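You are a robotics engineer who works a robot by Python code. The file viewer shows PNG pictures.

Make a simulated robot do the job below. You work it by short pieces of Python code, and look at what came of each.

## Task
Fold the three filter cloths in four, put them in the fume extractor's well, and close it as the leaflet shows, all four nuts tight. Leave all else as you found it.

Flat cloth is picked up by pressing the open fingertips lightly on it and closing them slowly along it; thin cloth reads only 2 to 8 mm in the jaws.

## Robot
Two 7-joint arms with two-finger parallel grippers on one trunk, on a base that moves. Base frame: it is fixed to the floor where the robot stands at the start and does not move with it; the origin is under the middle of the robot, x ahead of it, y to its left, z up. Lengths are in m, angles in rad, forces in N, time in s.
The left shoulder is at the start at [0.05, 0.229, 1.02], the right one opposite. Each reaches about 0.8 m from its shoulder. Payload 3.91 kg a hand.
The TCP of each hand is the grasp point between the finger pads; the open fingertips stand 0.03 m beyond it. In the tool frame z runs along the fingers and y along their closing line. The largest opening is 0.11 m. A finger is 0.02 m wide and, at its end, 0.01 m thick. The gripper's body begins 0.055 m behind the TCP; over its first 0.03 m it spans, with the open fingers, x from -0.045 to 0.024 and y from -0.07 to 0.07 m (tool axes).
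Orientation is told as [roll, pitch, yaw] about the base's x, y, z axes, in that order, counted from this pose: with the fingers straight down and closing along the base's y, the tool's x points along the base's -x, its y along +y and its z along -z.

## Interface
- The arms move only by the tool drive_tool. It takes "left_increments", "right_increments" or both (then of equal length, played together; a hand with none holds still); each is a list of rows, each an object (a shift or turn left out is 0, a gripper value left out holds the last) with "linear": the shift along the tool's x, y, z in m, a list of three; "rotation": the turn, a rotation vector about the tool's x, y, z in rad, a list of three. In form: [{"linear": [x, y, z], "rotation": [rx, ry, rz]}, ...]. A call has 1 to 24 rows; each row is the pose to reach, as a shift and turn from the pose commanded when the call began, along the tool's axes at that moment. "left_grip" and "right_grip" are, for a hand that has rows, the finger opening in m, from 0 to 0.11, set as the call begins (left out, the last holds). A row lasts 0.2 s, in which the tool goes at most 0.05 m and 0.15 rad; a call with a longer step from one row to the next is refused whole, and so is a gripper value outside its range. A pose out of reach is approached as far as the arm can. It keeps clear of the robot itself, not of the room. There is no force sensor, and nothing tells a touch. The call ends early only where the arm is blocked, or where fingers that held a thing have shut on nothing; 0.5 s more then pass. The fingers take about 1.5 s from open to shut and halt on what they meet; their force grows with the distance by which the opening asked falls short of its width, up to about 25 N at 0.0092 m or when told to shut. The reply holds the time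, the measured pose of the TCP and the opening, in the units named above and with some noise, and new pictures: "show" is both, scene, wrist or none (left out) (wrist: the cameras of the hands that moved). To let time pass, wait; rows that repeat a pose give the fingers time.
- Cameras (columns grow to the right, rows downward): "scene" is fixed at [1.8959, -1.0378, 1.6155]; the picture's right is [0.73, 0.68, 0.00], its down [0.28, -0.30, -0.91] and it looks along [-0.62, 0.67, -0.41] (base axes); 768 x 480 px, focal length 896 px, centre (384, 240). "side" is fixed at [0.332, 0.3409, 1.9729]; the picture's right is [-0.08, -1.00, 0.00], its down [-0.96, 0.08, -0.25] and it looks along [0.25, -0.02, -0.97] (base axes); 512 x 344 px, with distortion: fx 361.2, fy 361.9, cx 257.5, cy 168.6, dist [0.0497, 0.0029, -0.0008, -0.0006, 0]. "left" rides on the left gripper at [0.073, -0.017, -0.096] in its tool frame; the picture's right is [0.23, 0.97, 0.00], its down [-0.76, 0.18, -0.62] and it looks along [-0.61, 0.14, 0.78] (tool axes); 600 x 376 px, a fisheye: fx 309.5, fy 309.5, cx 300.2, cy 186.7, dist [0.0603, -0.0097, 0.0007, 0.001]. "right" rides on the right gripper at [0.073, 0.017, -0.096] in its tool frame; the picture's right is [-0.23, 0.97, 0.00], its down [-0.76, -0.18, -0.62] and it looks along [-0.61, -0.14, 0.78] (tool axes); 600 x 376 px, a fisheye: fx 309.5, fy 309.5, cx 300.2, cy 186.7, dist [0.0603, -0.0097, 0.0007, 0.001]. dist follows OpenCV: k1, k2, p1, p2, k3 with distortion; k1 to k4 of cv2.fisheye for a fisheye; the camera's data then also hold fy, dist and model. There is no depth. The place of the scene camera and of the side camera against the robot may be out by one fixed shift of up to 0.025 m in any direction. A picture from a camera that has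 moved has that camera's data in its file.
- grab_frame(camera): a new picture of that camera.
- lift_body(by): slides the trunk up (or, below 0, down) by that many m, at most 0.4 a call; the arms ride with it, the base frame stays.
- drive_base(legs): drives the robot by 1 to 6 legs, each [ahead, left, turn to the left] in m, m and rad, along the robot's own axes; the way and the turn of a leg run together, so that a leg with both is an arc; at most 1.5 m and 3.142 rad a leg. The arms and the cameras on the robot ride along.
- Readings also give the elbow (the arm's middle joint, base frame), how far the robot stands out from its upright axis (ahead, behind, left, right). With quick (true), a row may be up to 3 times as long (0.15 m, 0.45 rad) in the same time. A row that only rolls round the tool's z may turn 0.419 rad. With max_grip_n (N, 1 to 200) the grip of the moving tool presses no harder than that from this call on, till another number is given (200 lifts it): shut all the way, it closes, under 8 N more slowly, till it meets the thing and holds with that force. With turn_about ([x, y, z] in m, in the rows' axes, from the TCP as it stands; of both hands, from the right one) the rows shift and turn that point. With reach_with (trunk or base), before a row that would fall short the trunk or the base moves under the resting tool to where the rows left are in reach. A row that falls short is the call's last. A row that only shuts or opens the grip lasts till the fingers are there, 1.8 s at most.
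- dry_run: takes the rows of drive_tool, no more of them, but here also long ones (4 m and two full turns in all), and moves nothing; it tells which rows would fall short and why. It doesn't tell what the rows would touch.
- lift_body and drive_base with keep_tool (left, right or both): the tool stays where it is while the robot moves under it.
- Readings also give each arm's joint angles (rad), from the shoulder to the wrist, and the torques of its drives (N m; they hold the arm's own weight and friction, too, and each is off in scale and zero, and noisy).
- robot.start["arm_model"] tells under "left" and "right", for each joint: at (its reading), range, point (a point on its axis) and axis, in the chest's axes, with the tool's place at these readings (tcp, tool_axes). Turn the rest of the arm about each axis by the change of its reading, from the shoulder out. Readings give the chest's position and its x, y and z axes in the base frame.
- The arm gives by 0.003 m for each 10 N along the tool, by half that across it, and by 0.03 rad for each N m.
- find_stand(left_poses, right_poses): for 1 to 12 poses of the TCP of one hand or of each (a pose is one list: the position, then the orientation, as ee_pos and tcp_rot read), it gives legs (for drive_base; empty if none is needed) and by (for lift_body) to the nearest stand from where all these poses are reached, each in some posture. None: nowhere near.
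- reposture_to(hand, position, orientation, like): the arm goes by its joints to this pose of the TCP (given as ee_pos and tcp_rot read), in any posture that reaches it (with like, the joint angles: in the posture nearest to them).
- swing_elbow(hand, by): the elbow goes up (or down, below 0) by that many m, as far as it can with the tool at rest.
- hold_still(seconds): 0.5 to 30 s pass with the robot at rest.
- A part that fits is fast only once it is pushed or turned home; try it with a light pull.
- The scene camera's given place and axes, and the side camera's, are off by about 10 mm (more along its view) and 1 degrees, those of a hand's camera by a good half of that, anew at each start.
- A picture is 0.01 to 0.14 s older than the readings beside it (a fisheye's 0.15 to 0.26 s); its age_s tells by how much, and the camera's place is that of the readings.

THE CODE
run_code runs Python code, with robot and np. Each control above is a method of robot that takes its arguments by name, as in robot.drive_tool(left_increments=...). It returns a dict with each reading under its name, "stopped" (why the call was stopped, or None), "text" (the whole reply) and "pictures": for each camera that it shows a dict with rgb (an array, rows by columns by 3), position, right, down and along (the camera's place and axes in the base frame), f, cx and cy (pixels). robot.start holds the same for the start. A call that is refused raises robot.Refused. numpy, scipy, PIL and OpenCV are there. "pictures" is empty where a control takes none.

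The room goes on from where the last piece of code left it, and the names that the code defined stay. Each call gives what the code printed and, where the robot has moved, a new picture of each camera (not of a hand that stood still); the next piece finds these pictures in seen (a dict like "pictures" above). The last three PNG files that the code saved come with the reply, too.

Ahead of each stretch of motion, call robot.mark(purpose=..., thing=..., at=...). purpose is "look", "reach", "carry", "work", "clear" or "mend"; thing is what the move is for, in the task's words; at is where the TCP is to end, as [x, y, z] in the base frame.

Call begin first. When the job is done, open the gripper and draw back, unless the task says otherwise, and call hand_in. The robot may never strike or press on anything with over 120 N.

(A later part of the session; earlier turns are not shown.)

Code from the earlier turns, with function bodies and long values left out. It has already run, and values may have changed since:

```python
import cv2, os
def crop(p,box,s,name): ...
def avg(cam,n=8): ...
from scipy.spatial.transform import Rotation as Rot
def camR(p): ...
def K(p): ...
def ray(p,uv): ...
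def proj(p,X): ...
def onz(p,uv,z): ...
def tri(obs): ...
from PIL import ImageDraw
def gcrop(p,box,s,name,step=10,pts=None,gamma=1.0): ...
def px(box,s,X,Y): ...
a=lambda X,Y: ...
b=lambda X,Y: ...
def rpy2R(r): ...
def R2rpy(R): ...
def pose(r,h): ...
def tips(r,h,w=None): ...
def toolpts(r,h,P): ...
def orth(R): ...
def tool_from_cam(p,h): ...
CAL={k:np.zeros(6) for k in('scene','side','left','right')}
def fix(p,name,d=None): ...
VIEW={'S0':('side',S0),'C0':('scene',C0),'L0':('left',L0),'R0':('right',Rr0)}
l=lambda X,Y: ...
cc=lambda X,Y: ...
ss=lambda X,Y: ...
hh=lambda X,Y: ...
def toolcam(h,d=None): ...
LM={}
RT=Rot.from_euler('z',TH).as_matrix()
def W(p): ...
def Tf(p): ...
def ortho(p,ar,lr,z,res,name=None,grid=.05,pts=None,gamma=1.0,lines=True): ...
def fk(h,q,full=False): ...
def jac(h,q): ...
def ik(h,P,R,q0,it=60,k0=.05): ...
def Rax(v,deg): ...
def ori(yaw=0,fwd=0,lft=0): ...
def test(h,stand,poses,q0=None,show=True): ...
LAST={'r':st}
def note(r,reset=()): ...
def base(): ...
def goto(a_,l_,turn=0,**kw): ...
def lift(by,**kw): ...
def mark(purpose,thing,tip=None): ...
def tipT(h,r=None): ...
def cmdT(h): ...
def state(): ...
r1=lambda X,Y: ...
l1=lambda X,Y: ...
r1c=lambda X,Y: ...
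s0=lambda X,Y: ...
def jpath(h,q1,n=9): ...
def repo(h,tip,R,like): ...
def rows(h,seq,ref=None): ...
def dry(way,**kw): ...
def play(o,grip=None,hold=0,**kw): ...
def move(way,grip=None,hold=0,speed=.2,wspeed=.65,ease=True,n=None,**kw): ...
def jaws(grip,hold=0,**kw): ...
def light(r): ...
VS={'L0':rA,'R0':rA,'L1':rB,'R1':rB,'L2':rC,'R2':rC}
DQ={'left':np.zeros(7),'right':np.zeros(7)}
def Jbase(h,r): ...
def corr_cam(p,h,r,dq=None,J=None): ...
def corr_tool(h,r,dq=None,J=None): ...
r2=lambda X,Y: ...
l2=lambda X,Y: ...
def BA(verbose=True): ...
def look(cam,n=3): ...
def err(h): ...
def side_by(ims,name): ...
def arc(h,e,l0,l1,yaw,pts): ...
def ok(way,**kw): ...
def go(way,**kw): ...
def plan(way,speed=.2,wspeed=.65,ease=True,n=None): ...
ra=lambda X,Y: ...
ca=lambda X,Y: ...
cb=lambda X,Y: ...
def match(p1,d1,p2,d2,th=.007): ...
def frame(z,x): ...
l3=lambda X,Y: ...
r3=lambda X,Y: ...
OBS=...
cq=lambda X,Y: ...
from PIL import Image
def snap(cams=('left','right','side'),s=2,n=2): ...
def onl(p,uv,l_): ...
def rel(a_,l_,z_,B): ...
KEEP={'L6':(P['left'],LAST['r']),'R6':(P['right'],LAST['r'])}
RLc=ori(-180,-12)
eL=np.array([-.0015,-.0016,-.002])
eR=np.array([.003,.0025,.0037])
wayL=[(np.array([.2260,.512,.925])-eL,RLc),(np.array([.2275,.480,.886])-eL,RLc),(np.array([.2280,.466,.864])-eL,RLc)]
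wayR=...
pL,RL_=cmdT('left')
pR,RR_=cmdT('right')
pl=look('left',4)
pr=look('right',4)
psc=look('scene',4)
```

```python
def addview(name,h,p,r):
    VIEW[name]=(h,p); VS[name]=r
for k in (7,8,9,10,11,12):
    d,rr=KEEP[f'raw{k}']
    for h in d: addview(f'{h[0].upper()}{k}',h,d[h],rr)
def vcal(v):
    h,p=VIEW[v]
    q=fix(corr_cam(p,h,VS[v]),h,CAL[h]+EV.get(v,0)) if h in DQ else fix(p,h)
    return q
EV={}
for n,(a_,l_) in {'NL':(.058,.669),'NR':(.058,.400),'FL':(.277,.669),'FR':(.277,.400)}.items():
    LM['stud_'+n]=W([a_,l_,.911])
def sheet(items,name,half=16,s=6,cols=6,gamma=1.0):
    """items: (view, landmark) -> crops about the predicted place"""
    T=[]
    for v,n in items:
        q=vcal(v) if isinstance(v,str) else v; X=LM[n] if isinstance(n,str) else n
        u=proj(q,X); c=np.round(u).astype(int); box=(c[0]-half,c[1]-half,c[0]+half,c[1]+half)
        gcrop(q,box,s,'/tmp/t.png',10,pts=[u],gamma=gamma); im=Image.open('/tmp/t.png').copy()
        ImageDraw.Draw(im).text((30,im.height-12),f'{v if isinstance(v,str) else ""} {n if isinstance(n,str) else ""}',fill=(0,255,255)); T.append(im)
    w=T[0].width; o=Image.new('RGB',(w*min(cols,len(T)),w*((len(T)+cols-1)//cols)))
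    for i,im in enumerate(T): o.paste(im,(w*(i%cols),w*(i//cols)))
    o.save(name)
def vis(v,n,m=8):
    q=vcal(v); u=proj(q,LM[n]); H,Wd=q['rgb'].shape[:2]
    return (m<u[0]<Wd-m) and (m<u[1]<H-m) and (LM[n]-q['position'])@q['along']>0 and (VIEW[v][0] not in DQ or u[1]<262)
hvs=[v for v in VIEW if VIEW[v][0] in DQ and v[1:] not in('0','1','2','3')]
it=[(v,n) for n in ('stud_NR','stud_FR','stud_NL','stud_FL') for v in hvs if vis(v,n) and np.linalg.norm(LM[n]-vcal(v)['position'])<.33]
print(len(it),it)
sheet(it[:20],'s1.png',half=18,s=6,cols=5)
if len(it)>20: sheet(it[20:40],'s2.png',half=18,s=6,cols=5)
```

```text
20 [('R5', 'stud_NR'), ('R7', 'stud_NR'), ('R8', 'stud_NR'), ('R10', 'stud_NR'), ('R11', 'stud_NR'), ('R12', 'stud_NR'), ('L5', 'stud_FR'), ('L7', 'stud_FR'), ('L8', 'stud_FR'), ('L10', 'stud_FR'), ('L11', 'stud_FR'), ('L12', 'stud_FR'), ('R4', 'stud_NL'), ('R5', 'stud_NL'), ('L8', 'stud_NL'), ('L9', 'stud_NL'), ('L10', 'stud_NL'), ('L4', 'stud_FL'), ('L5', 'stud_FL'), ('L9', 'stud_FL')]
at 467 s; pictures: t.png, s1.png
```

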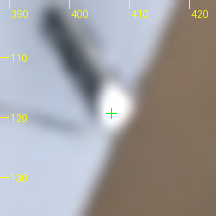

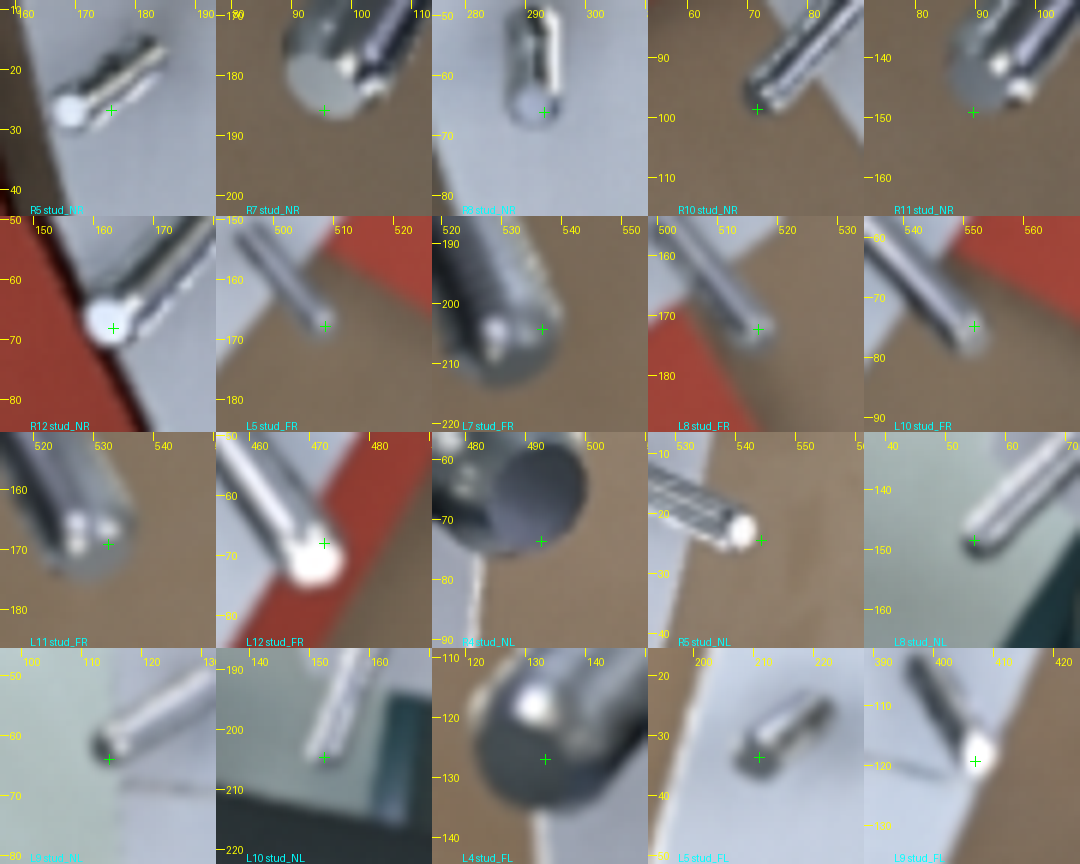

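```python
def pick(items,xy,half,s,cols,sig=.7,add=True):
    out=[]
    for i,((v,n),p_) in enumerate(zip(items,xy)):
        if p_ is None: continue
        u=proj(vcal(v),LM[n]); c=np.round(u).astype(int); w=2*half*s
        uv=((p_[0]-w*(i%cols))/s-.5+c[0]-half,(p_[1]-w*(i//cols))/s-.5+c[1]-half)
        out.append((v,n,uv,p_[2] if len(p_)>2 else sig))
    if add: OBS.extend(out)
    return out
xy=[(70,111),(320,86,1.2),(532,104),(760,97),(977,85,1.2),(107,322),(322,324),(514,358,1.2),(757,337),(972,340),(92,556,1.2),(315,566),(540,493,1.5),(742,531),(978,549),(103,751),(323,757),(526,764,1.5),(752,765),(978,755)]
pick(it,xy,18,6,5)
it2=[(v,n) for n in ('g_hole_NL','g_hole_FL','g_hole_FR','g_hole_NR') for v in hvs if vis(v,n,5)]
print(len(it2),it2)
sheet(it2[:35],'s1.png',half=12,s=6,cols=7)
```

```text
37 [('L5', 'g_hole_NL'), ('L7', 'g_hole_NL'), ('R7', 'g_hole_NL'), ('L8', 'g_hole_NL'), ('R8', 'g_hole_NL'), ('L9', 'g_hole_NL'), ('L10', 'g_hole_NL'), ('R10', 'g_hole_NL'), ('L11', 'g_hole_NL'), ('R11', 'g_hole_NL'), ('L12', 'g_hole_NL'), ('R12', 'g_hole_NL'), ('L5', 'g_hole_FL'), ('R5', 'g_hole_FL'), ('L7', 'g_hole_FL'), ('R7', 'g_hole_FL'), ('L8', 'g_hole_FL'), ('R8', 'g_hole_FL'), ('L9', 'g_hole_FL'), ('L10', 'g_hole_FL'), ('R10', 'g_hole_FL'), ('L11', 'g_hole_FL'), ('R11', 'g_hole_FL'), ('L12', 'g_hole_FL'), ('R12', 'g_hole_FL'), ('L5', 'g_hole_FR'), ('R5', 'g_hole_FR'), ('L8', 'g_hole_FR'), ('R8', 'g_hole_FR'), ('R10', 'g_hole_FR'), ('R11', 'g_hole_FR'), ('R12', 'g_hole_FR'), ('L7', 'g_hole_NR'), ('R8', 'g_hole_NR'), ('L10', 'g_hole_NR'), ('L11', 'g_hole_NR'), ('L12', 'g_hole_NR')]
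at 467 s; pictures: t.png, s1.png
```

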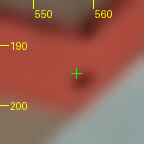

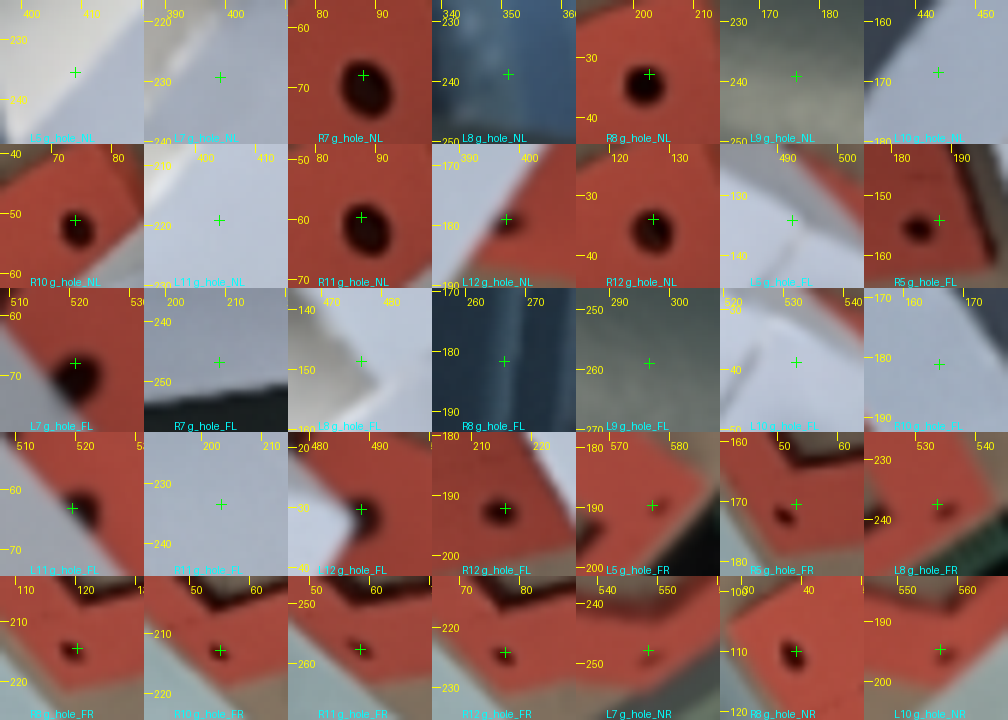

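```python
xy2=[None]*35
for i,p_ in {2:(367,89),4:(644,85),7:(78,230),9:(367,230),10:(508,223),11:(652,231),13:(918,229),14:(74,380),21:(78,514),23:(358,518),24:(499,513),25:(658,508),26:(785,516),27:(946,513),28:(72,651),29:(219,653),30:(359,654),31:(506,657),32:(652,658),33:(793,654),34:(946,656)}.items(): xy2[i]=p_
pick(it2[:35],xy2,12,6,7,sig=.6)
import time; t0=time.time()
Z_,E_=BA(); EV.update(E_); print(time.time()-t0)
for n in LM:
    if n.startswith(('stud','g_hole')): print(n,Tf(LM[n]).round(4))
def dia(v,n,px):
    q=vcal(v); u=proj(q,LM[n]); d=np.linalg.norm(LM[n]-q['position'])
    a1=np.arccos(ray(q,u+[.5,0])@ray(q,u-[.5,0])); a2=np.arccos(ray(q,u+[0,.5])@ray(q,u-[0,.5]))
    return d, px*a1*d, px*a2*d
print(dia('R7','g_hole_NL',9.3),dia('R12','g_hole_NL',7.3),dia('L4','stud_FL',26),dia('R7','stud_NR',17),dia('L11','stud_FR',17))
gcrop(vcal('L4'),(100,70,200,150),8,'s1.png',10); gcrop(vcal('R4'),(440,20,530,100),8,'s2.png',10); gcrop(vcal('R7'),(60,45,115,95),10,'s3.png',10,gamma=.5)
side_by(['s1.png','s2.png'],'s4.png')
```

```text
cost 49.40479577713807 {'table': np.float64(0.759420540255116), 'box': np.float64(0.8829730485060721), 'nut': np.float64(0.7744847123205232)}
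scene [-0.003   0.0178  0.0309 -0.0047 -0.0052  0.0031]
side [-0.0012  0.0003  0.0137 -0.005  -0.0004 -0.0038]
left [-0.0014  0.0032  0.0012 -0.0029 -0.01   -0.0038]
right [-0.003   0.0035 -0.0036  0.0002 -0.0026  0.0065]
dqleft [-0.0033 -0.0013 -0.0037  0.0012  0.0004  0.004  -0.005 ]
dqright [ 0.0042 -0.0004  0.0076 -0.0019 -0.0008  0.0099  0.0017]
[]
4.262718439102173
g_hole_FL [0.2677 0.3092 0.7658]
g_hole_FR [0.2716 0.0393 0.766 ]
g_hole_NL [0.0479 0.3059 0.7659]
g_hole_NR [0.0521 0.0363 0.7659]
stud_NL [0.0564 0.6703 0.9098]
stud_NR [0.057  0.3996 0.9092]
stud_FL [0.2761 0.6705 0.9106]
stud_FR [0.2762 0.4002 0.9099]
(np.float64(0.26230283198820553), np.float64(0.00716512056912219), np.float64(0.007003181793034337)) (np.float64(0.33769775878954567), np.float64(0.007245125466135777), np.float64(0.007207864578829204)) (np.float64(0.07054761668672656), np.float64(0.005610524143124067), np.float64(0.005519734631912407)) (np.float64(0.09894802802346923), np.float64(0.00508876455350753), np.float64(0.0049457238936385555)) (np.float64(0.11418406389964453), np.float64(0.005790812192325936), np.float64(0.005576789874943734))
at 467 s; pictures: s2.png, s3.png, s4.png
```

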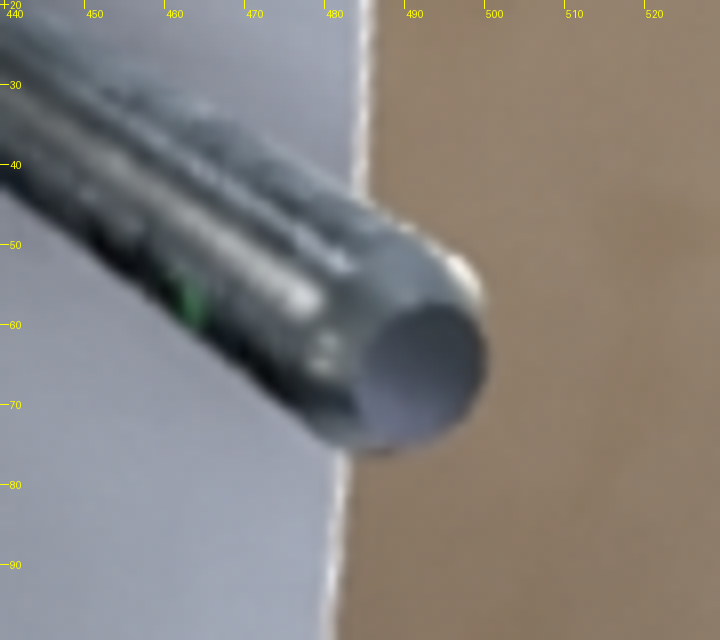

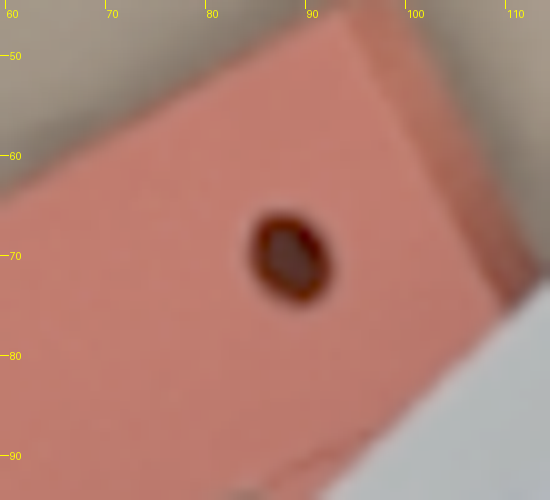

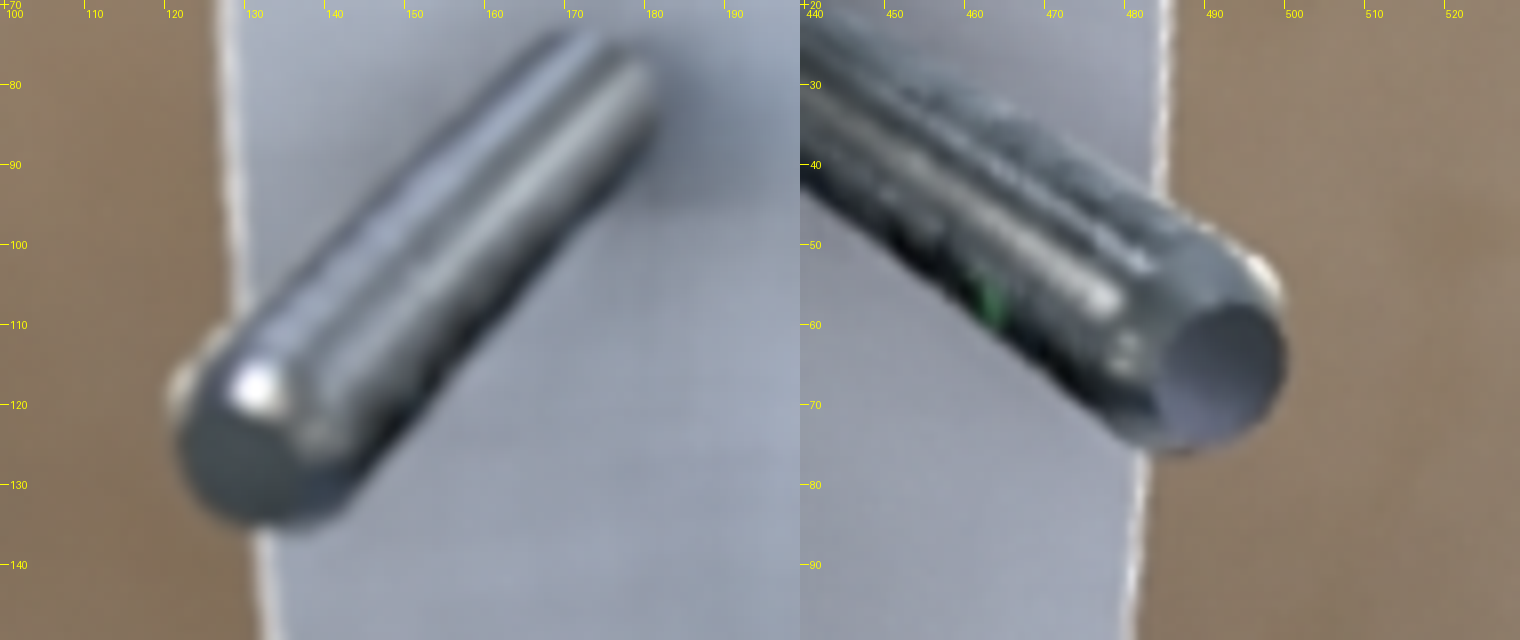

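```python
G={k:Tf(LM['g_hole_'+k]) for k in('NL','FL','FR','NR')}; ST={k:Tf(LM['stud_'+k]) for k in('NL','FL','FR','NR')}
def fitrect(D):
    nom={'NL':(-.11,.135),'FL':(.11,.135),'FR':(.11,-.135),'NR':(-.11,-.135)}
    ks=list(D); A=np.array([nom[k] for k in ks]); B=np.array([D[k][:2] for k in ks]); A0=A-A.mean(0); B0=B-B.mean(0)
    th=np.arctan2((A0[:,0]*B0[:,1]-A0[:,1]*B0[:,0]).sum(),(A0*B0).sum()); Rm=np.array([[np.cos(th),-np.sin(th)],[np.sin(th),np.cos(th)]])
    c=B.mean(0)-Rm@A.mean(0); return c,th,{k:c+Rm@np.array(nom[k]) for k in nom}
gc,gth,Gf=fitrect(G); bc,bth,SF=fitrect(ST); print(gc,gth,bc,bth,SF)
ul=np.array([-np.sin(gth),np.cos(gth)])
gL=np.r_[Gf['FL']-.048*ul,.7605]; gR=np.r_[Gf['NR']+.048*ul,.7605]
RgL=ori(-90+np.degrees(gth)); RgR=ori(90+np.degrees(gth))
print(gL,gR)
for st in ([-.24,.30,1.15],[-.24,.28,1.15]):
    print(st)
    test('left',st,[(gL+[0,0,.06],RgL),(gL,RgL),(gL+[0,0,.17],RgL)],np.array(LAST['r']['left_joint angles']))
    test('right',st,[(gR+[0,0,.06],RgR),(gR,RgR),(gR+[0,0,.17],RgR)],np.array(LAST['r']['right_joint angles']))
```

```text
[0.1598 0.1727] 0.014813900105962726 [0.1664 0.5351] 0.001609376505881398 {'NL': array([0.0562, 0.67  ]), 'FL': array([0.2762, 0.6703]), 'FR': array([0.2766, 0.4003]), 'NR': array([0.0566, 0.4   ])}
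[0.2685 0.2613 0.7605] [0.0511 0.0841 0.7605]
[-0.24, 0.3, 1.15]
left [0.268 0.261 0.82 ] err 0.0000 [ 1.37  0.02 -1.63  1.09  1.42 -1.42 -0.47] elbow [0.11 0.51 1.09]
left [0.268 0.261 0.76 ] err 0.0000 [ 1.21 -0.02 -1.56  0.98  1.26 -1.39 -0.53] elbow [0.1  0.5  1.04]
left [0.268 0.261 0.93 ] err 0.0000 [ 1.6   0.04 -1.61  1.17  1.61 -1.54 -0.43] elbow [0.12 0.52 1.16]
right [0.051 0.084 0.82 ] err 0.0000 [ 1.16  1.1  -1.59  2.38  1.16 -1.44 -0.29] elbow [-0.05 -0.2   1.09]
right [0.051 0.084 0.76 ] err 0.0000 [ 0.92  1.06 -1.53  2.27  0.98 -1.38 -0.33] elbow [-0.05 -0.19  1.05]
right [0.051 0.084 0.93 ] err 0.0000 [ 1.55  1.14 -1.54  2.46  1.57 -1.58 -0.26] elbow [-0.04 -0.2   1.15]
[-0.24, 0.28, 1.15]
left [0.268 0.261 0.82 ] err 0.0000 [ 1.38  0.08 -1.64  1.16  1.43 -1.42 -0.46] elbow [0.11 0.51 1.09]
left [0.268 0.261 0.76 ] err 0.0000 [ 1.21  0.05 -1.57  1.05  1.26 -1.39 -0.53] elbow [0.1  0.5  1.04]
left [0.268 0.261 0.93 ] err 0.0000 [ 1.6   0.11 -1.62  1.23  1.62 -1.54 -0.43] elbow [0.12 0.52 1.16]
right [0.051 0.084 0.82 ] err 0.0000 [ 1.19  1.03 -1.62  2.37  1.16 -1.45 -0.21] elbow [-0.03 -0.2   1.08]
right [0.051 0.084 0.76 ] err 0.0000 [ 0.96  0.99 -1.57  2.26  0.98 -1.4  -0.26] elbow [-0.04 -0.2   1.04]
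right [0.051 0.084 0.93 ] err 0.0000 [ 1.59  1.05 -1.59  2.45  1.58 -1.56 -0.18] elbow [-0.02 -0.21  1.15]
at 467 s; pictures: none, as the robot has not moved
```

```python
mark('reach','red gasket',gL)
goto(-.265,.29)
pL,_=cmdT('left'); pR,_=cmdT('right'); print(pL,pR)
r=go({'left':[(np.array([.245,.215,.90]),ori(-125,-5)),(gL+[.001,.001,.052],RgL)],'right':[(np.array([.058,.115,.89]),ori(55,3)),(gR+[-.003,-.002,.047],RgR)]},grip=.052)
state(); print(err('left'),err('right'))
ps=snap(['left','right'],n=3)
```

```text
base [-0.2639  0.2929  1.1516] head 0.0038
[0.1962 0.1855 0.9309] [0.0697 0.1742 0.9289]
t 473.8 chest [-0.2639  0.2935  1.1514]
left tip [0.2695 0.2631 0.812 ] cmd [0.2695 0.2623 0.8125] z [-0.     0.002 -1.   ] x [-0.015  1.     0.002] w 0.0525 q [1.508, -0.058, -1.936, 0.935, 1.738, -1.246, -0.583] tau [12.26, -0.77, 3.51, -0.72, -0.02, -0.12, -0.1]
right tip [0.0474 0.0827 0.8073] cmd [0.0481 0.0821 0.8075] z [-0.004 -0.002 -1.   ] x [ 0.015 -1.     0.002] w 0.0522 q [1.227, 1.047, -1.682, 2.285, 1.171, -1.384, -0.297] tau [8.49, 2.63, 4.68, 2.88, -0.06, 0.07, 0.0]
[-0.0014 -0.0005 -0.0025] [0.005  0.0027 0.0027]
at 474 s; pictures: scene, right, left, side, left.png, right.png
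```

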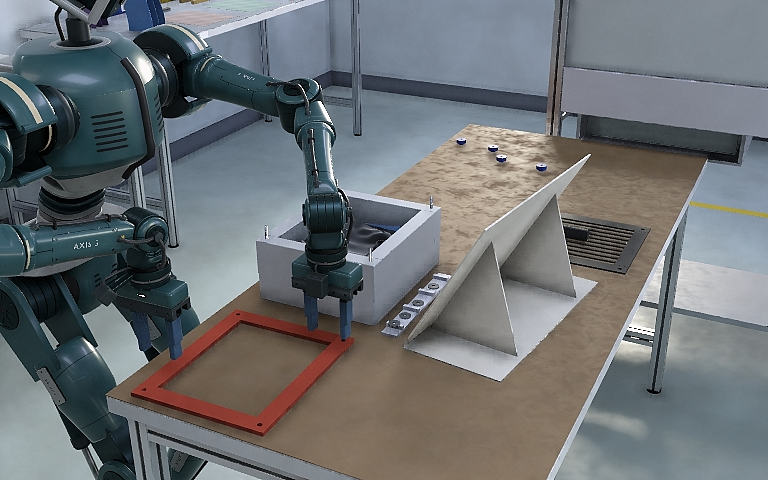

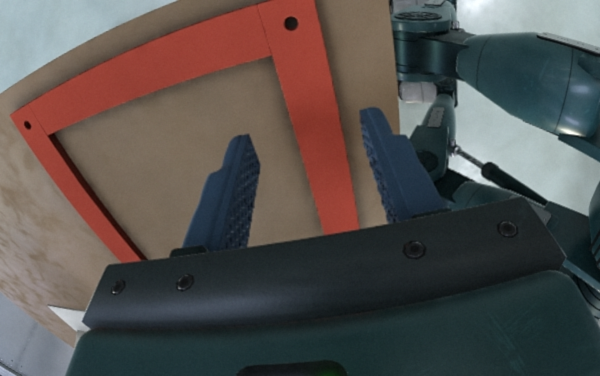

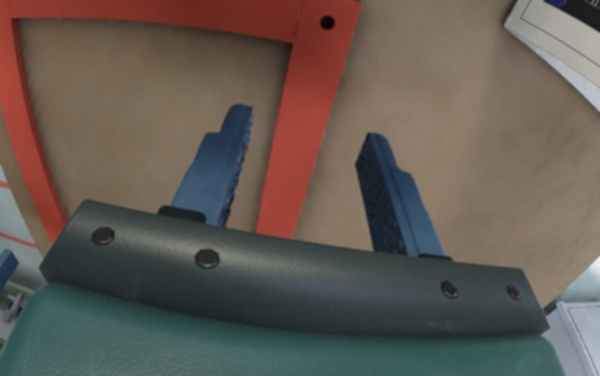

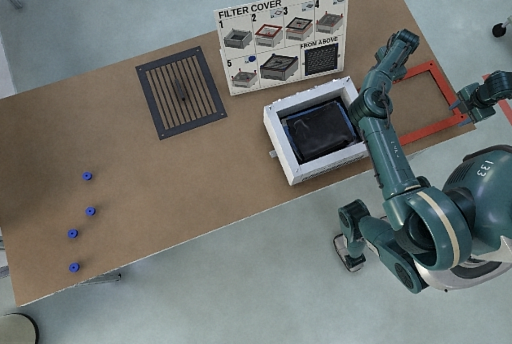

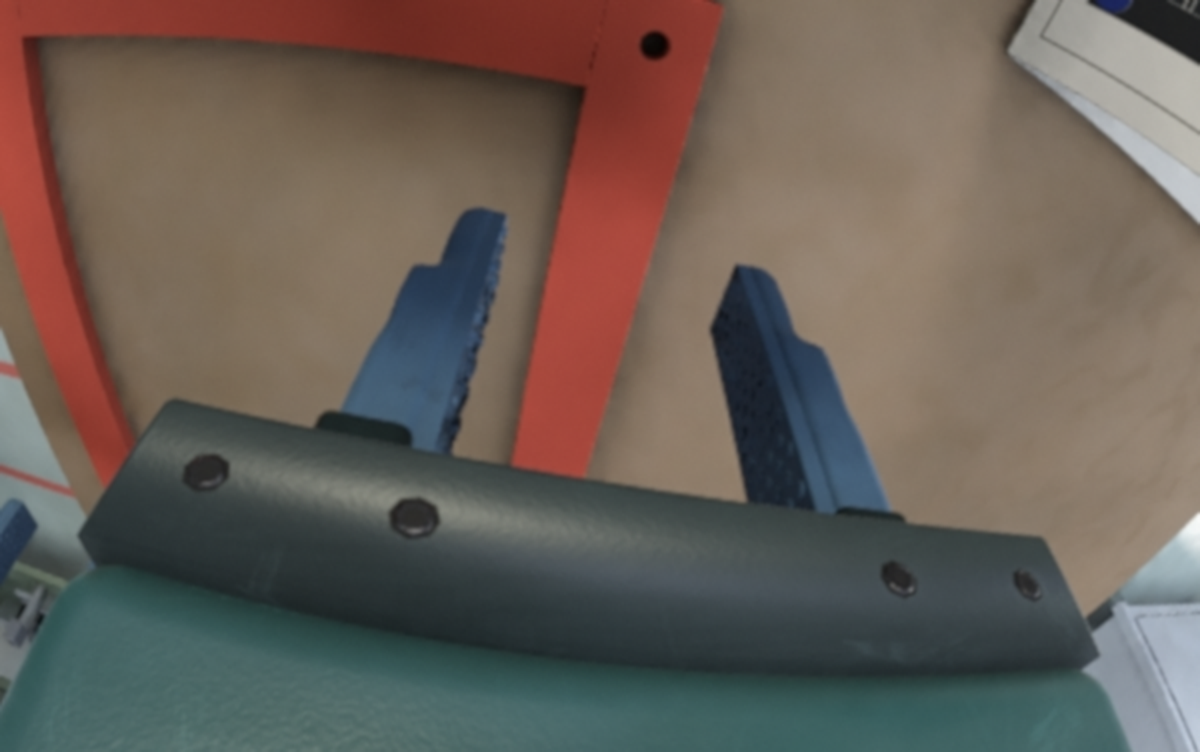

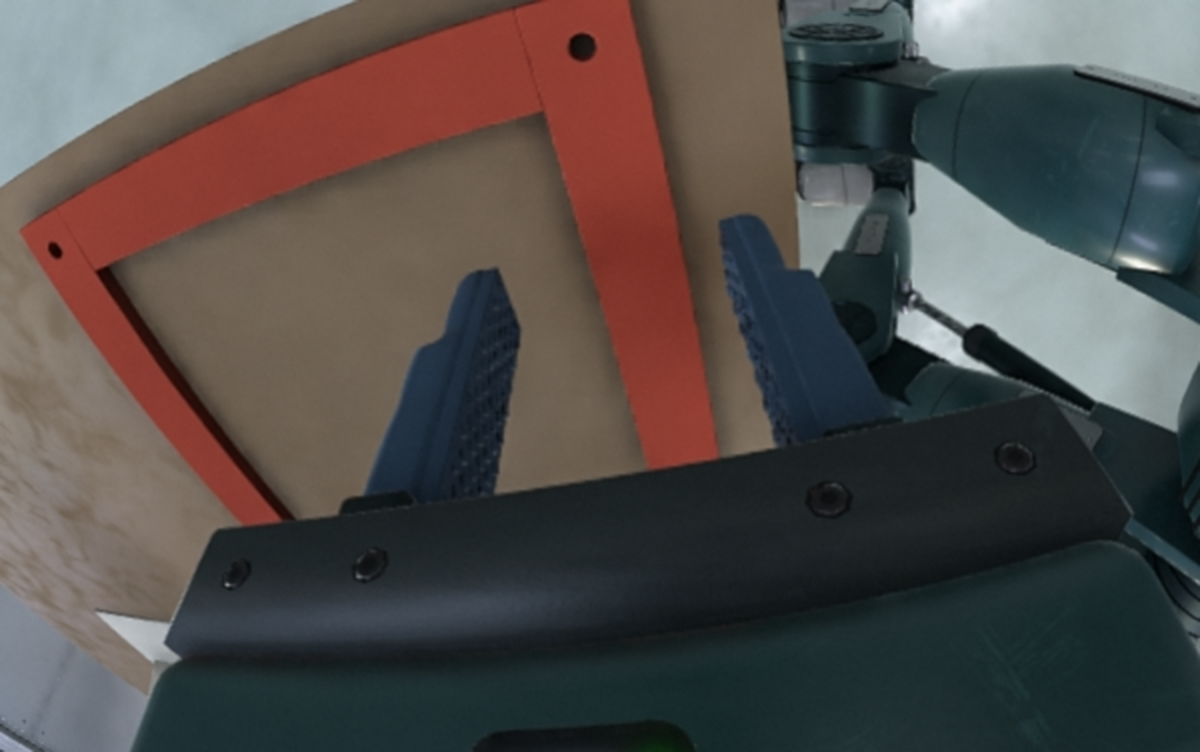

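```python
def blob(p,uv,rad,chan=0,dark=True,frac=.5):
    a=p['rgb'][:,:,chan].astype(float) if chan is not None else p['rgb'].mean(2)
    s=6; x0,y0=int(round(uv[0]))-rad,int(round(uv[1]))-rad
    xs=x0+(np.arange((2*rad+1)*s)+.5)/s-.5; ys=y0+(np.arange((2*rad+1)*s)+.5)/s-.5
    X,Y=np.meshgrid(xs,ys); im=cv2.remap(a.astype(np.float32),X.astype(np.float32),Y.astype(np.float32),cv2.INTER_LINEAR,borderMode=cv2.BORDER_REPLICATE)
    if not dark: im=-im
    lo=np.percentile(im,3); hi=np.median(np.r_[im[0],im[-1],im[:,0],im[:,-1]]); m=(im<lo+frac*(hi-lo)).astype(np.uint8)
    cs,_=cv2.findContours(m,cv2.RETR_EXTERNAL,cv2.CHAIN_APPROX_NONE); c=max(cs,key=cv2.contourArea)[:,0,:]
    return np.c_[xs[c[:,0]],ys[c[:,1]]]
def circ(P):
    P=np.array(P)[:,:2]; A=np.c_[2*P,np.ones(len(P))]; s=np.linalg.lstsq(A,(P**2).sum(1),rcond=None)[0]; r_=np.sqrt(s[2]+s[0]**2+s[1]**2)
    return s[:2],r_,np.std(np.linalg.norm(P-s[:2],axis=1))
def hole(p,Xt,z,rad=12,**kw):
    c=blob(p,proj(p,W([Xt[0],Xt[1],z])),rad,**kw); return circ(Tf(onz(p,c,z)))
def keepview(tag):
    for h in('left','right'): addview(f'{h[0].upper()}{tag}',h,avg(h,4),LAST['r'])
keepview(13)
print('FL',hole(vcal('L13'),Gf['FL'],.7657),Gf['FL']); print('NR',hole(vcal('R13'),Gf['NR'],.7657),Gf['NR']); print('FR',hole(vcal('R13'),Gf['FR'],.7657,rad=7),Gf['FR'])
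def errq(h,tip,R):
    """true-told tip offset foreseen at a goal pose"""
    r=LAST['r']; Rc=orth(np.array(r['chest axes']).T); c=np.array(r['chest position'])
    P=Rc.T@(W(tip)-(RT@R)[:,2]*.03-c); q,e=ik(h,P,Rc.T@RT@R,r[h+'_joint angles'],k0=0)
    tw=jac(h,q)@DQ[h]; tw=np.r_[Rc@tw[:3],Rc@tw[3:]]
    return RT.T@(tw[:3]+np.cross(tw[3:],(RT@R)[:,2]*.03)),RT.T@tw[3:]
print(errq('left',gL,RgL),errq('right',gR,RgR),errq('left',*tipT('left')))
```

```text
FL (array([0.2676, 0.3091]), np.float64(0.0036761452766466613), np.float64(3.5988630461495186e-05)) [0.2678 0.3093]
NR (array([0.0504, 0.0367]), np.float64(0.0036827826533946924), np.float64(7.360042138908702e-05)) [0.0518 0.0361]
FR (array([0.2664, 0.0398]), np.float64(0.0035844592916718294), np.float64(9.156426585897891e-05)) [0.2718 0.0393]
(array([-0.0016, -0.0006, -0.0023]), array([-0.0002,  0.0013, -0.0079])) (array([0.0054, 0.0028, 0.0026]), array([ 0.0122, -0.0143, -0.0044])) (array([-0.0014, -0.0005, -0.0025]), array([-0.    ,  0.0016, -0.0076]))
at 474 s; pictures: none, as the robot has not moved
```

```python
def addhole(v,n,z,rad,sig=.4,**kw):
    q=vcal(v); c,r_,s_=hole(q,Tf(LM[n]),z,rad,**kw); u=proj(q,W([c[0],c[1],z])); OBS.append((v,n,tuple(u),sig)); return u
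addhole('L13','g_hole_FL',.7657,12); addhole('R13','g_hole_NR',.7657,12); addhole('R13','g_hole_FR',.7657,7)
Z_,E_=BA(); EV.update(E_); print(E_['R13'],E_['L13'])
for n in LM:
    if n.startswith(('stud','g_hole')): print(n,Tf(LM[n]).round(4))
print(errq('left',gL,RgL),errq('right',gR,RgR))
p=vcal('R13'); ortho(p,(0,.30),(0,.16),.7655,.0003,'o1.png',grid=.02,pts=[Gf['NR'],Gf['FR']])
p=vcal('L13'); ortho(p,(0,.30),(.18,.34),.7655,.0003,'o2.png',grid=.02,pts=[Gf['NL'],Gf['FL']]); side_by(['o2.png','o1.png'],'o3.png')
```

```text
cost 51.25630886349659 {'table': np.float64(0.7594184042898965), 'box': np.float64(0.8830356378922007), 'nut': np.float64(0.774544303581826)}
scene [-0.0036  0.0178  0.0312 -0.0047 -0.0048  0.0033]
side [-0.0009 -0.0002  0.0138 -0.0054 -0.0007 -0.0034]
left [-0.0014  0.0031  0.0012 -0.0034 -0.0103 -0.0038]
right [-0.0027  0.0039 -0.0036  0.0031 -0.0043  0.0059]
dqleft [-0.0033 -0.0014 -0.0037  0.0013  0.0002  0.0036 -0.0054]
dqright [ 0.0033  0.0002  0.0096 -0.0009 -0.0026  0.0101  0.002 ]
[]
[-0.0006  0.0005 -0.0008 -0.0002 -0.0011 -0.0005] [-0.0001 -0.0002 -0.0001  0.0001 -0.0001 -0.    ]
g_hole_FL [0.2674 0.3094 0.7657]
g_hole_FR [0.271  0.0397 0.7657]
g_hole_NL [0.0477 0.3062 0.7659]
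g_hole_NR [0.0517 0.0366 0.7658]
stud_NL [0.0566 0.6705 0.9102]
stud_NR [0.0571 0.3999 0.9095]
stud_FL [0.2761 0.6706 0.9106]
stud_FR [0.2761 0.4002 0.9098]
(array([-0.0016, -0.0005, -0.0023]), array([ 0.0003,  0.0014, -0.0084])) (array([0.0059, 0.0029, 0.003 ]), array([ 0.0131, -0.0167, -0.0044]))
at 474 s; pictures: o1.png, o2.png, o3.png
```

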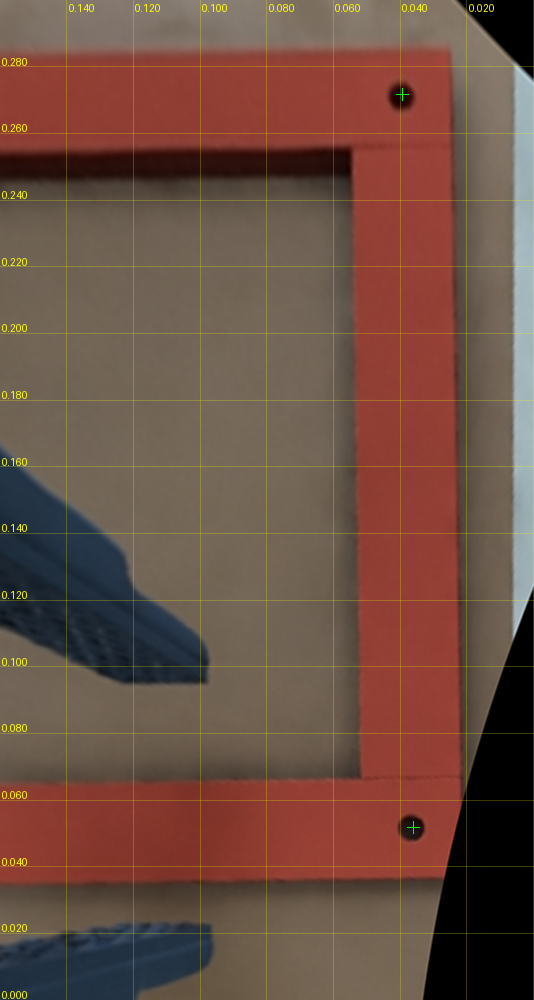

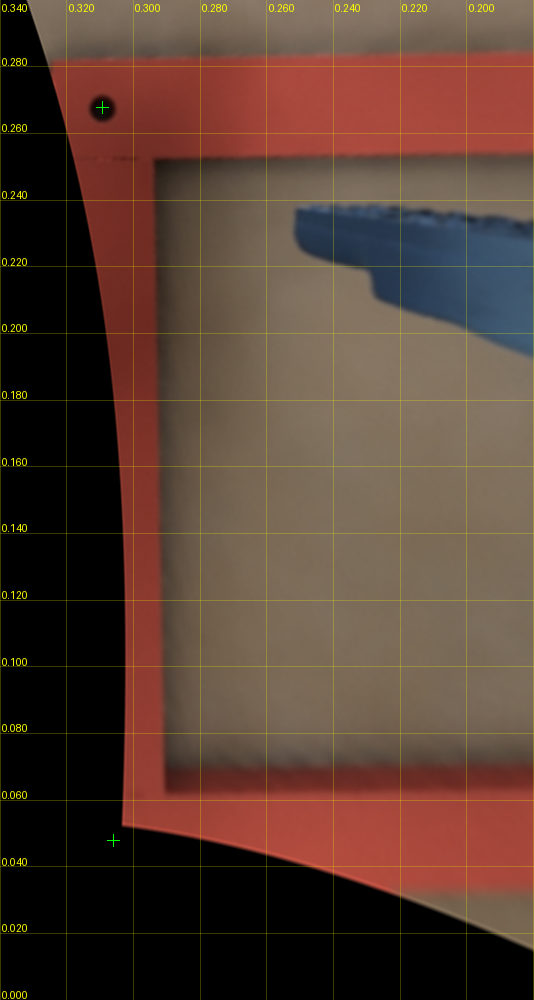

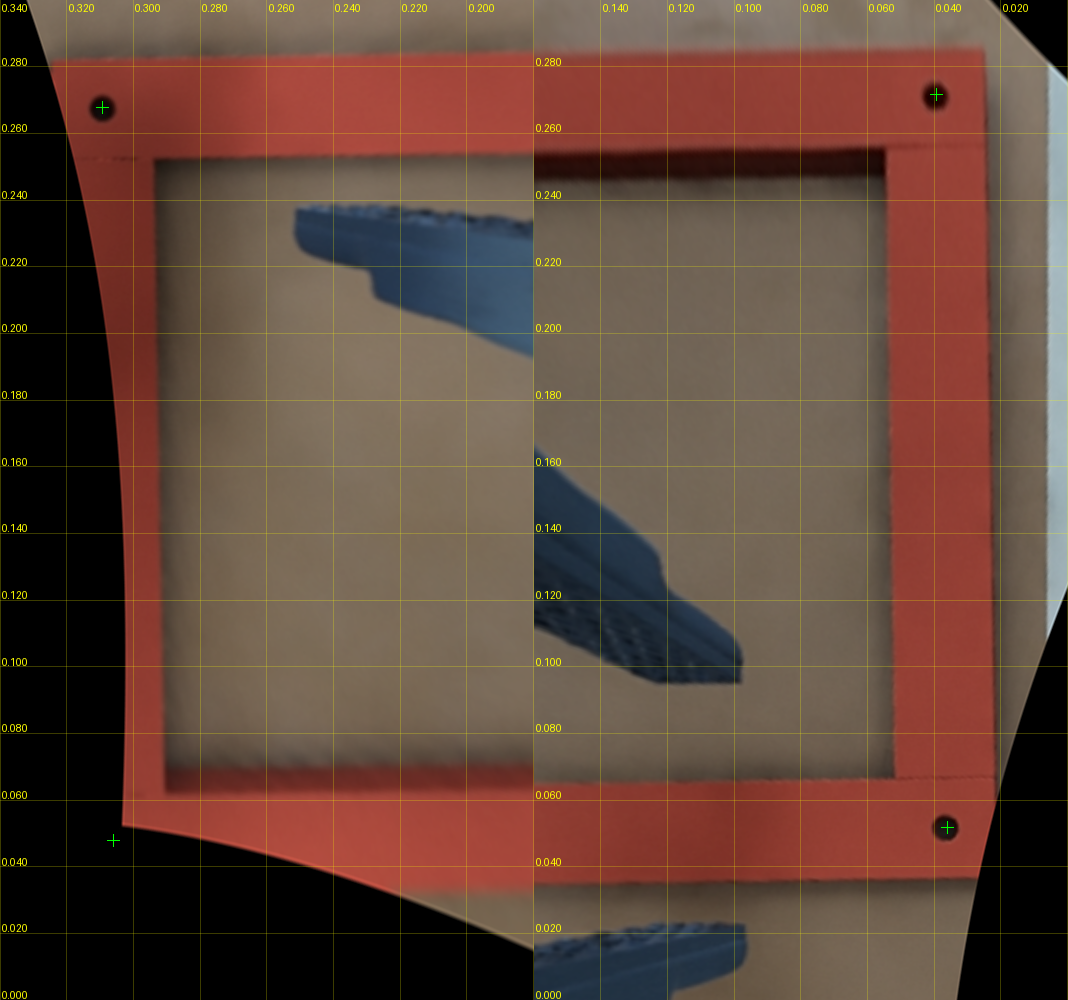

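```python
def T2C(h,tip,R):
    e,w=errq(h,tip,R); return np.array(tip)-e,Rot.from_rotvec(-w).as_matrix()@R
def true(h,r=None):
    t,R=corr_tool(h,LAST['r'] if r is None else r); return Tf(t+R[:,2]*.03),RT.T@R
G={k:Tf(LM['g_hole_'+k]) for k in('NL','FL','FR','NR')}; ST={k:Tf(LM['stud_'+k]) for k in('NL','FL','FR','NR')}
gc,gth,Gf=fitrect(G); bc,bth,SF=fitrect(ST); print(gc,gth,bc,bth)
ul=np.array([-np.sin(gth),np.cos(gth)])
gL=np.r_[Gf['FL']-.046*ul,.7602]; gR=np.r_[Gf['NR']+.046*ul,.7600]
RgL=ori(-90+np.degrees(gth)); RgR=ori(90+np.degrees(gth))
r=go({'left':[T2C('left',gL,RgL)],'right':[T2C('right',gR,RgR)]},speed=.08,grip=.046)
state(); print(true('left'),true('right'))
keepview(14)
print('FL',hole(vcal('L14'),Gf['FL'],.7657,16),Gf['FL']); print('NR',hole(vcal('R14'),Gf['NR'],.7657,16),Gf['NR'])
ps=snap(['left','right'],n=2)
```

```text
[0.1595 0.173 ] 0.014135224363187248 [0.1665 0.5353] 0.0007333405001647118
t 475.9 chest [-0.2639  0.2934  1.1514]
left tip [0.2697 0.2646 0.7629] cmd [0.2698 0.2641 0.7626] z [-0.002  0.002 -1.   ] x [-0.024  1.     0.002] w 0.0465 q [1.4, -0.094, -1.948, 0.827, 1.691, -1.194, -0.62] tau [11.77, -1.11, 2.95, -0.61, 0.0, -0.06, -0.04]
right tip [0.0439 0.0793 0.7573] cmd [0.0448 0.0795 0.757 ] z [-0.019 -0.011 -1.   ] x [ 0.015 -1.     0.011] w 0.0462 q [1.126, 1.011, -1.735, 2.192, 1.063, -1.304, -0.309] tau [7.99, 2.79, 4.44, 3.35, 0.0, 0.06, -0.06]
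(array([0.268 , 0.264 , 0.7605]), array([[-0.0155,  0.9999, -0.0035],
       [ 0.9999,  0.0155,  0.0022],
       [ 0.0023, -0.0035, -1.    ]])) (array([0.0498, 0.0822, 0.7601]), array([[ 0.0106, -0.9999, -0.002 ],
       [-0.9999, -0.0106,  0.0017],
       [-0.0017,  0.002 , -1.    ]]))
FL (array([0.2678, 0.3093]), np.float64(0.00376733689116981), np.float64(6.525224314972284e-05)) [0.2675 0.3095]
NR (array([0.0512, 0.0354]), np.float64(0.0038467225768480137), np.float64(6.08644503493749e-05)) [0.0514 0.0364]
at 476 s; pictures: scene, right, left, side, left.png, right.png
```

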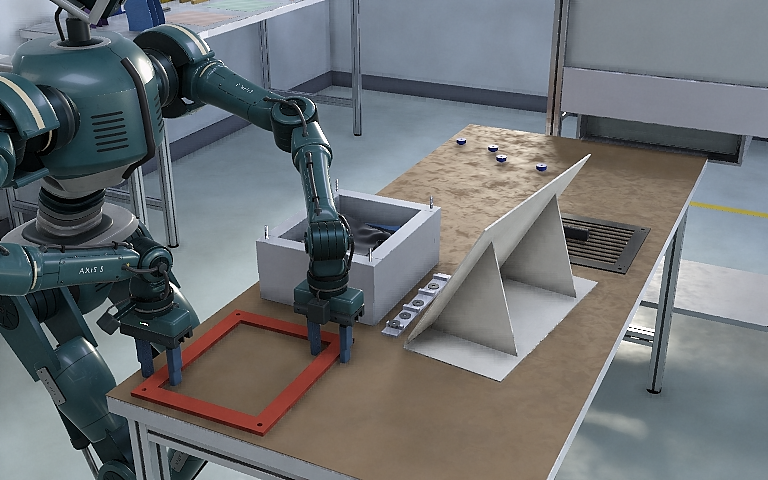

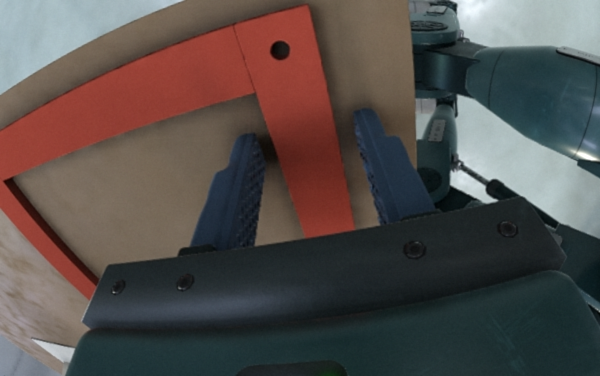

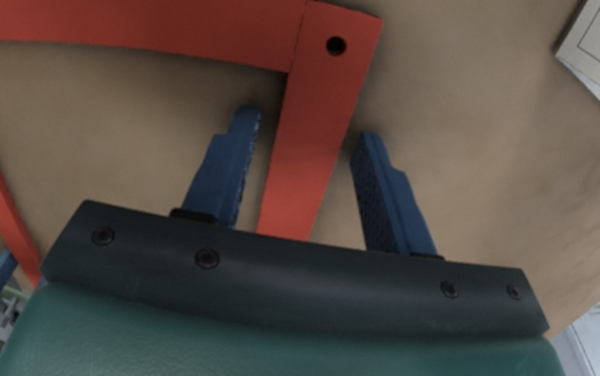

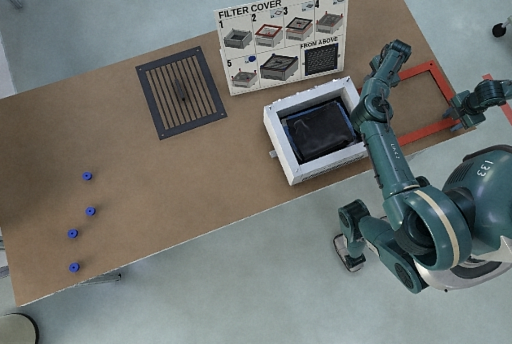

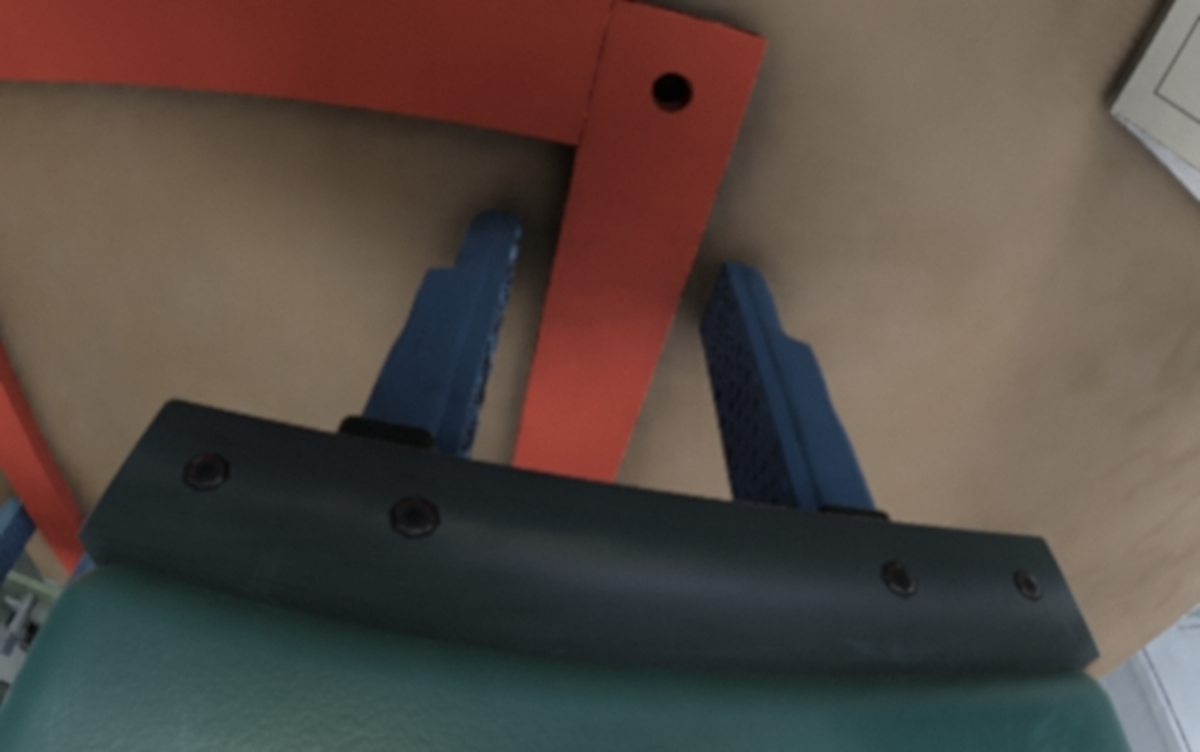

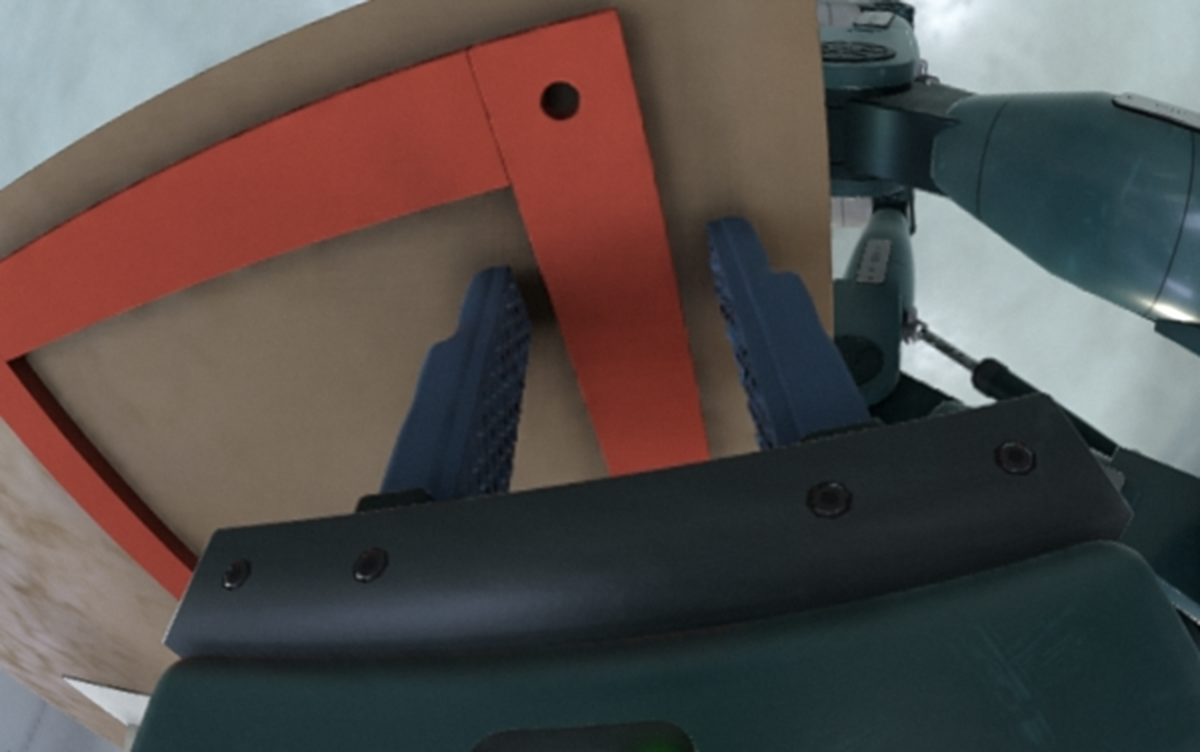

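```python
jaws({'left':.019,'right':.019}); state()
keepview(15)
print('FL',hole(vcal('L15'),Gf['FL'],.7657,16),Gf['FL']); print('NR',hole(vcal('R15'),Gf['NR'],.7657,16),Gf['NR'])
tL0,RL0=true('left'); tR0,RR0=true('right'); print(tL0,tR0)
mark('carry','red gasket onto the studs',gL+[.008,.362,.125])
def up(dz): return T2C('left',gL+[0,0,dz],RgL),T2C('right',gR+[0,0,dz],RgR)
a1,b1=up(.03)
r=go({'left':[a1],'right':[b1]},speed=.07); state()
ps=snap(['left','right'],n=2)
```

```text
t 476.7 chest [-0.2639  0.2934  1.1514]
left tip [0.2696 0.2646 0.7629] cmd [0.2698 0.2641 0.7626] z [-0.002  0.002 -1.   ] x [-0.024  1.     0.002] w 0.0297 q [1.4, -0.094, -1.948, 0.827, 1.691, -1.194, -0.62] tau [11.95, -1.51, 3.06, -0.55, -0.09, 0.03, -0.05]
right tip [0.0442 0.0794 0.7574] cmd [0.0448 0.0795 0.757 ] z [-0.019 -0.011 -1.   ] x [ 0.015 -1.     0.011] w 0.0297 q [1.126, 1.011, -1.733, 2.192, 1.061, -1.304, -0.309] tau [8.19, 2.73, 4.12, 3.2, 0.18, -0.13, -0.02]
FL (array([0.2676, 0.309 ]), np.float64(0.0037656418998806545), np.float64(4.6570561604782626e-05)) [0.2675 0.3095]
NR (array([0.0508, 0.0371]), np.float64(0.003851171848806894), np.float64(6.574432813608892e-05)) [0.0514 0.0364]
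[0.2679 0.264  0.7605] [0.0501 0.0823 0.7603]
t 477.9 chest [-0.2638  0.2935  1.1517]
left tip [0.2696 0.2645 0.7931] cmd [0.2697 0.264  0.7926] z [-0.002  0.002 -1.   ] x [-0.024  1.     0.002] w 0.0297 q [1.47, -0.07, -1.948, 0.901, 1.726, -1.223, -0.59] tau [12.58, -0.97, 3.63, -1.07, -0.05, -0.09, -0.01]
right tip [0.0444 0.0792 0.7873] cmd [0.0451 0.0796 0.787 ] z [-0.019 -0.011 -1.   ] x [ 0.015 -1.     0.011] w 0.0297 q [1.201, 1.037, -1.723, 2.25, 1.134, -1.351, -0.302] tau [8.94, 2.52, 4.97, 3.01, 0.13, -0.08, -0.05]
at 478 s; pictures: scene, right, left, side, left.png, right.png
```

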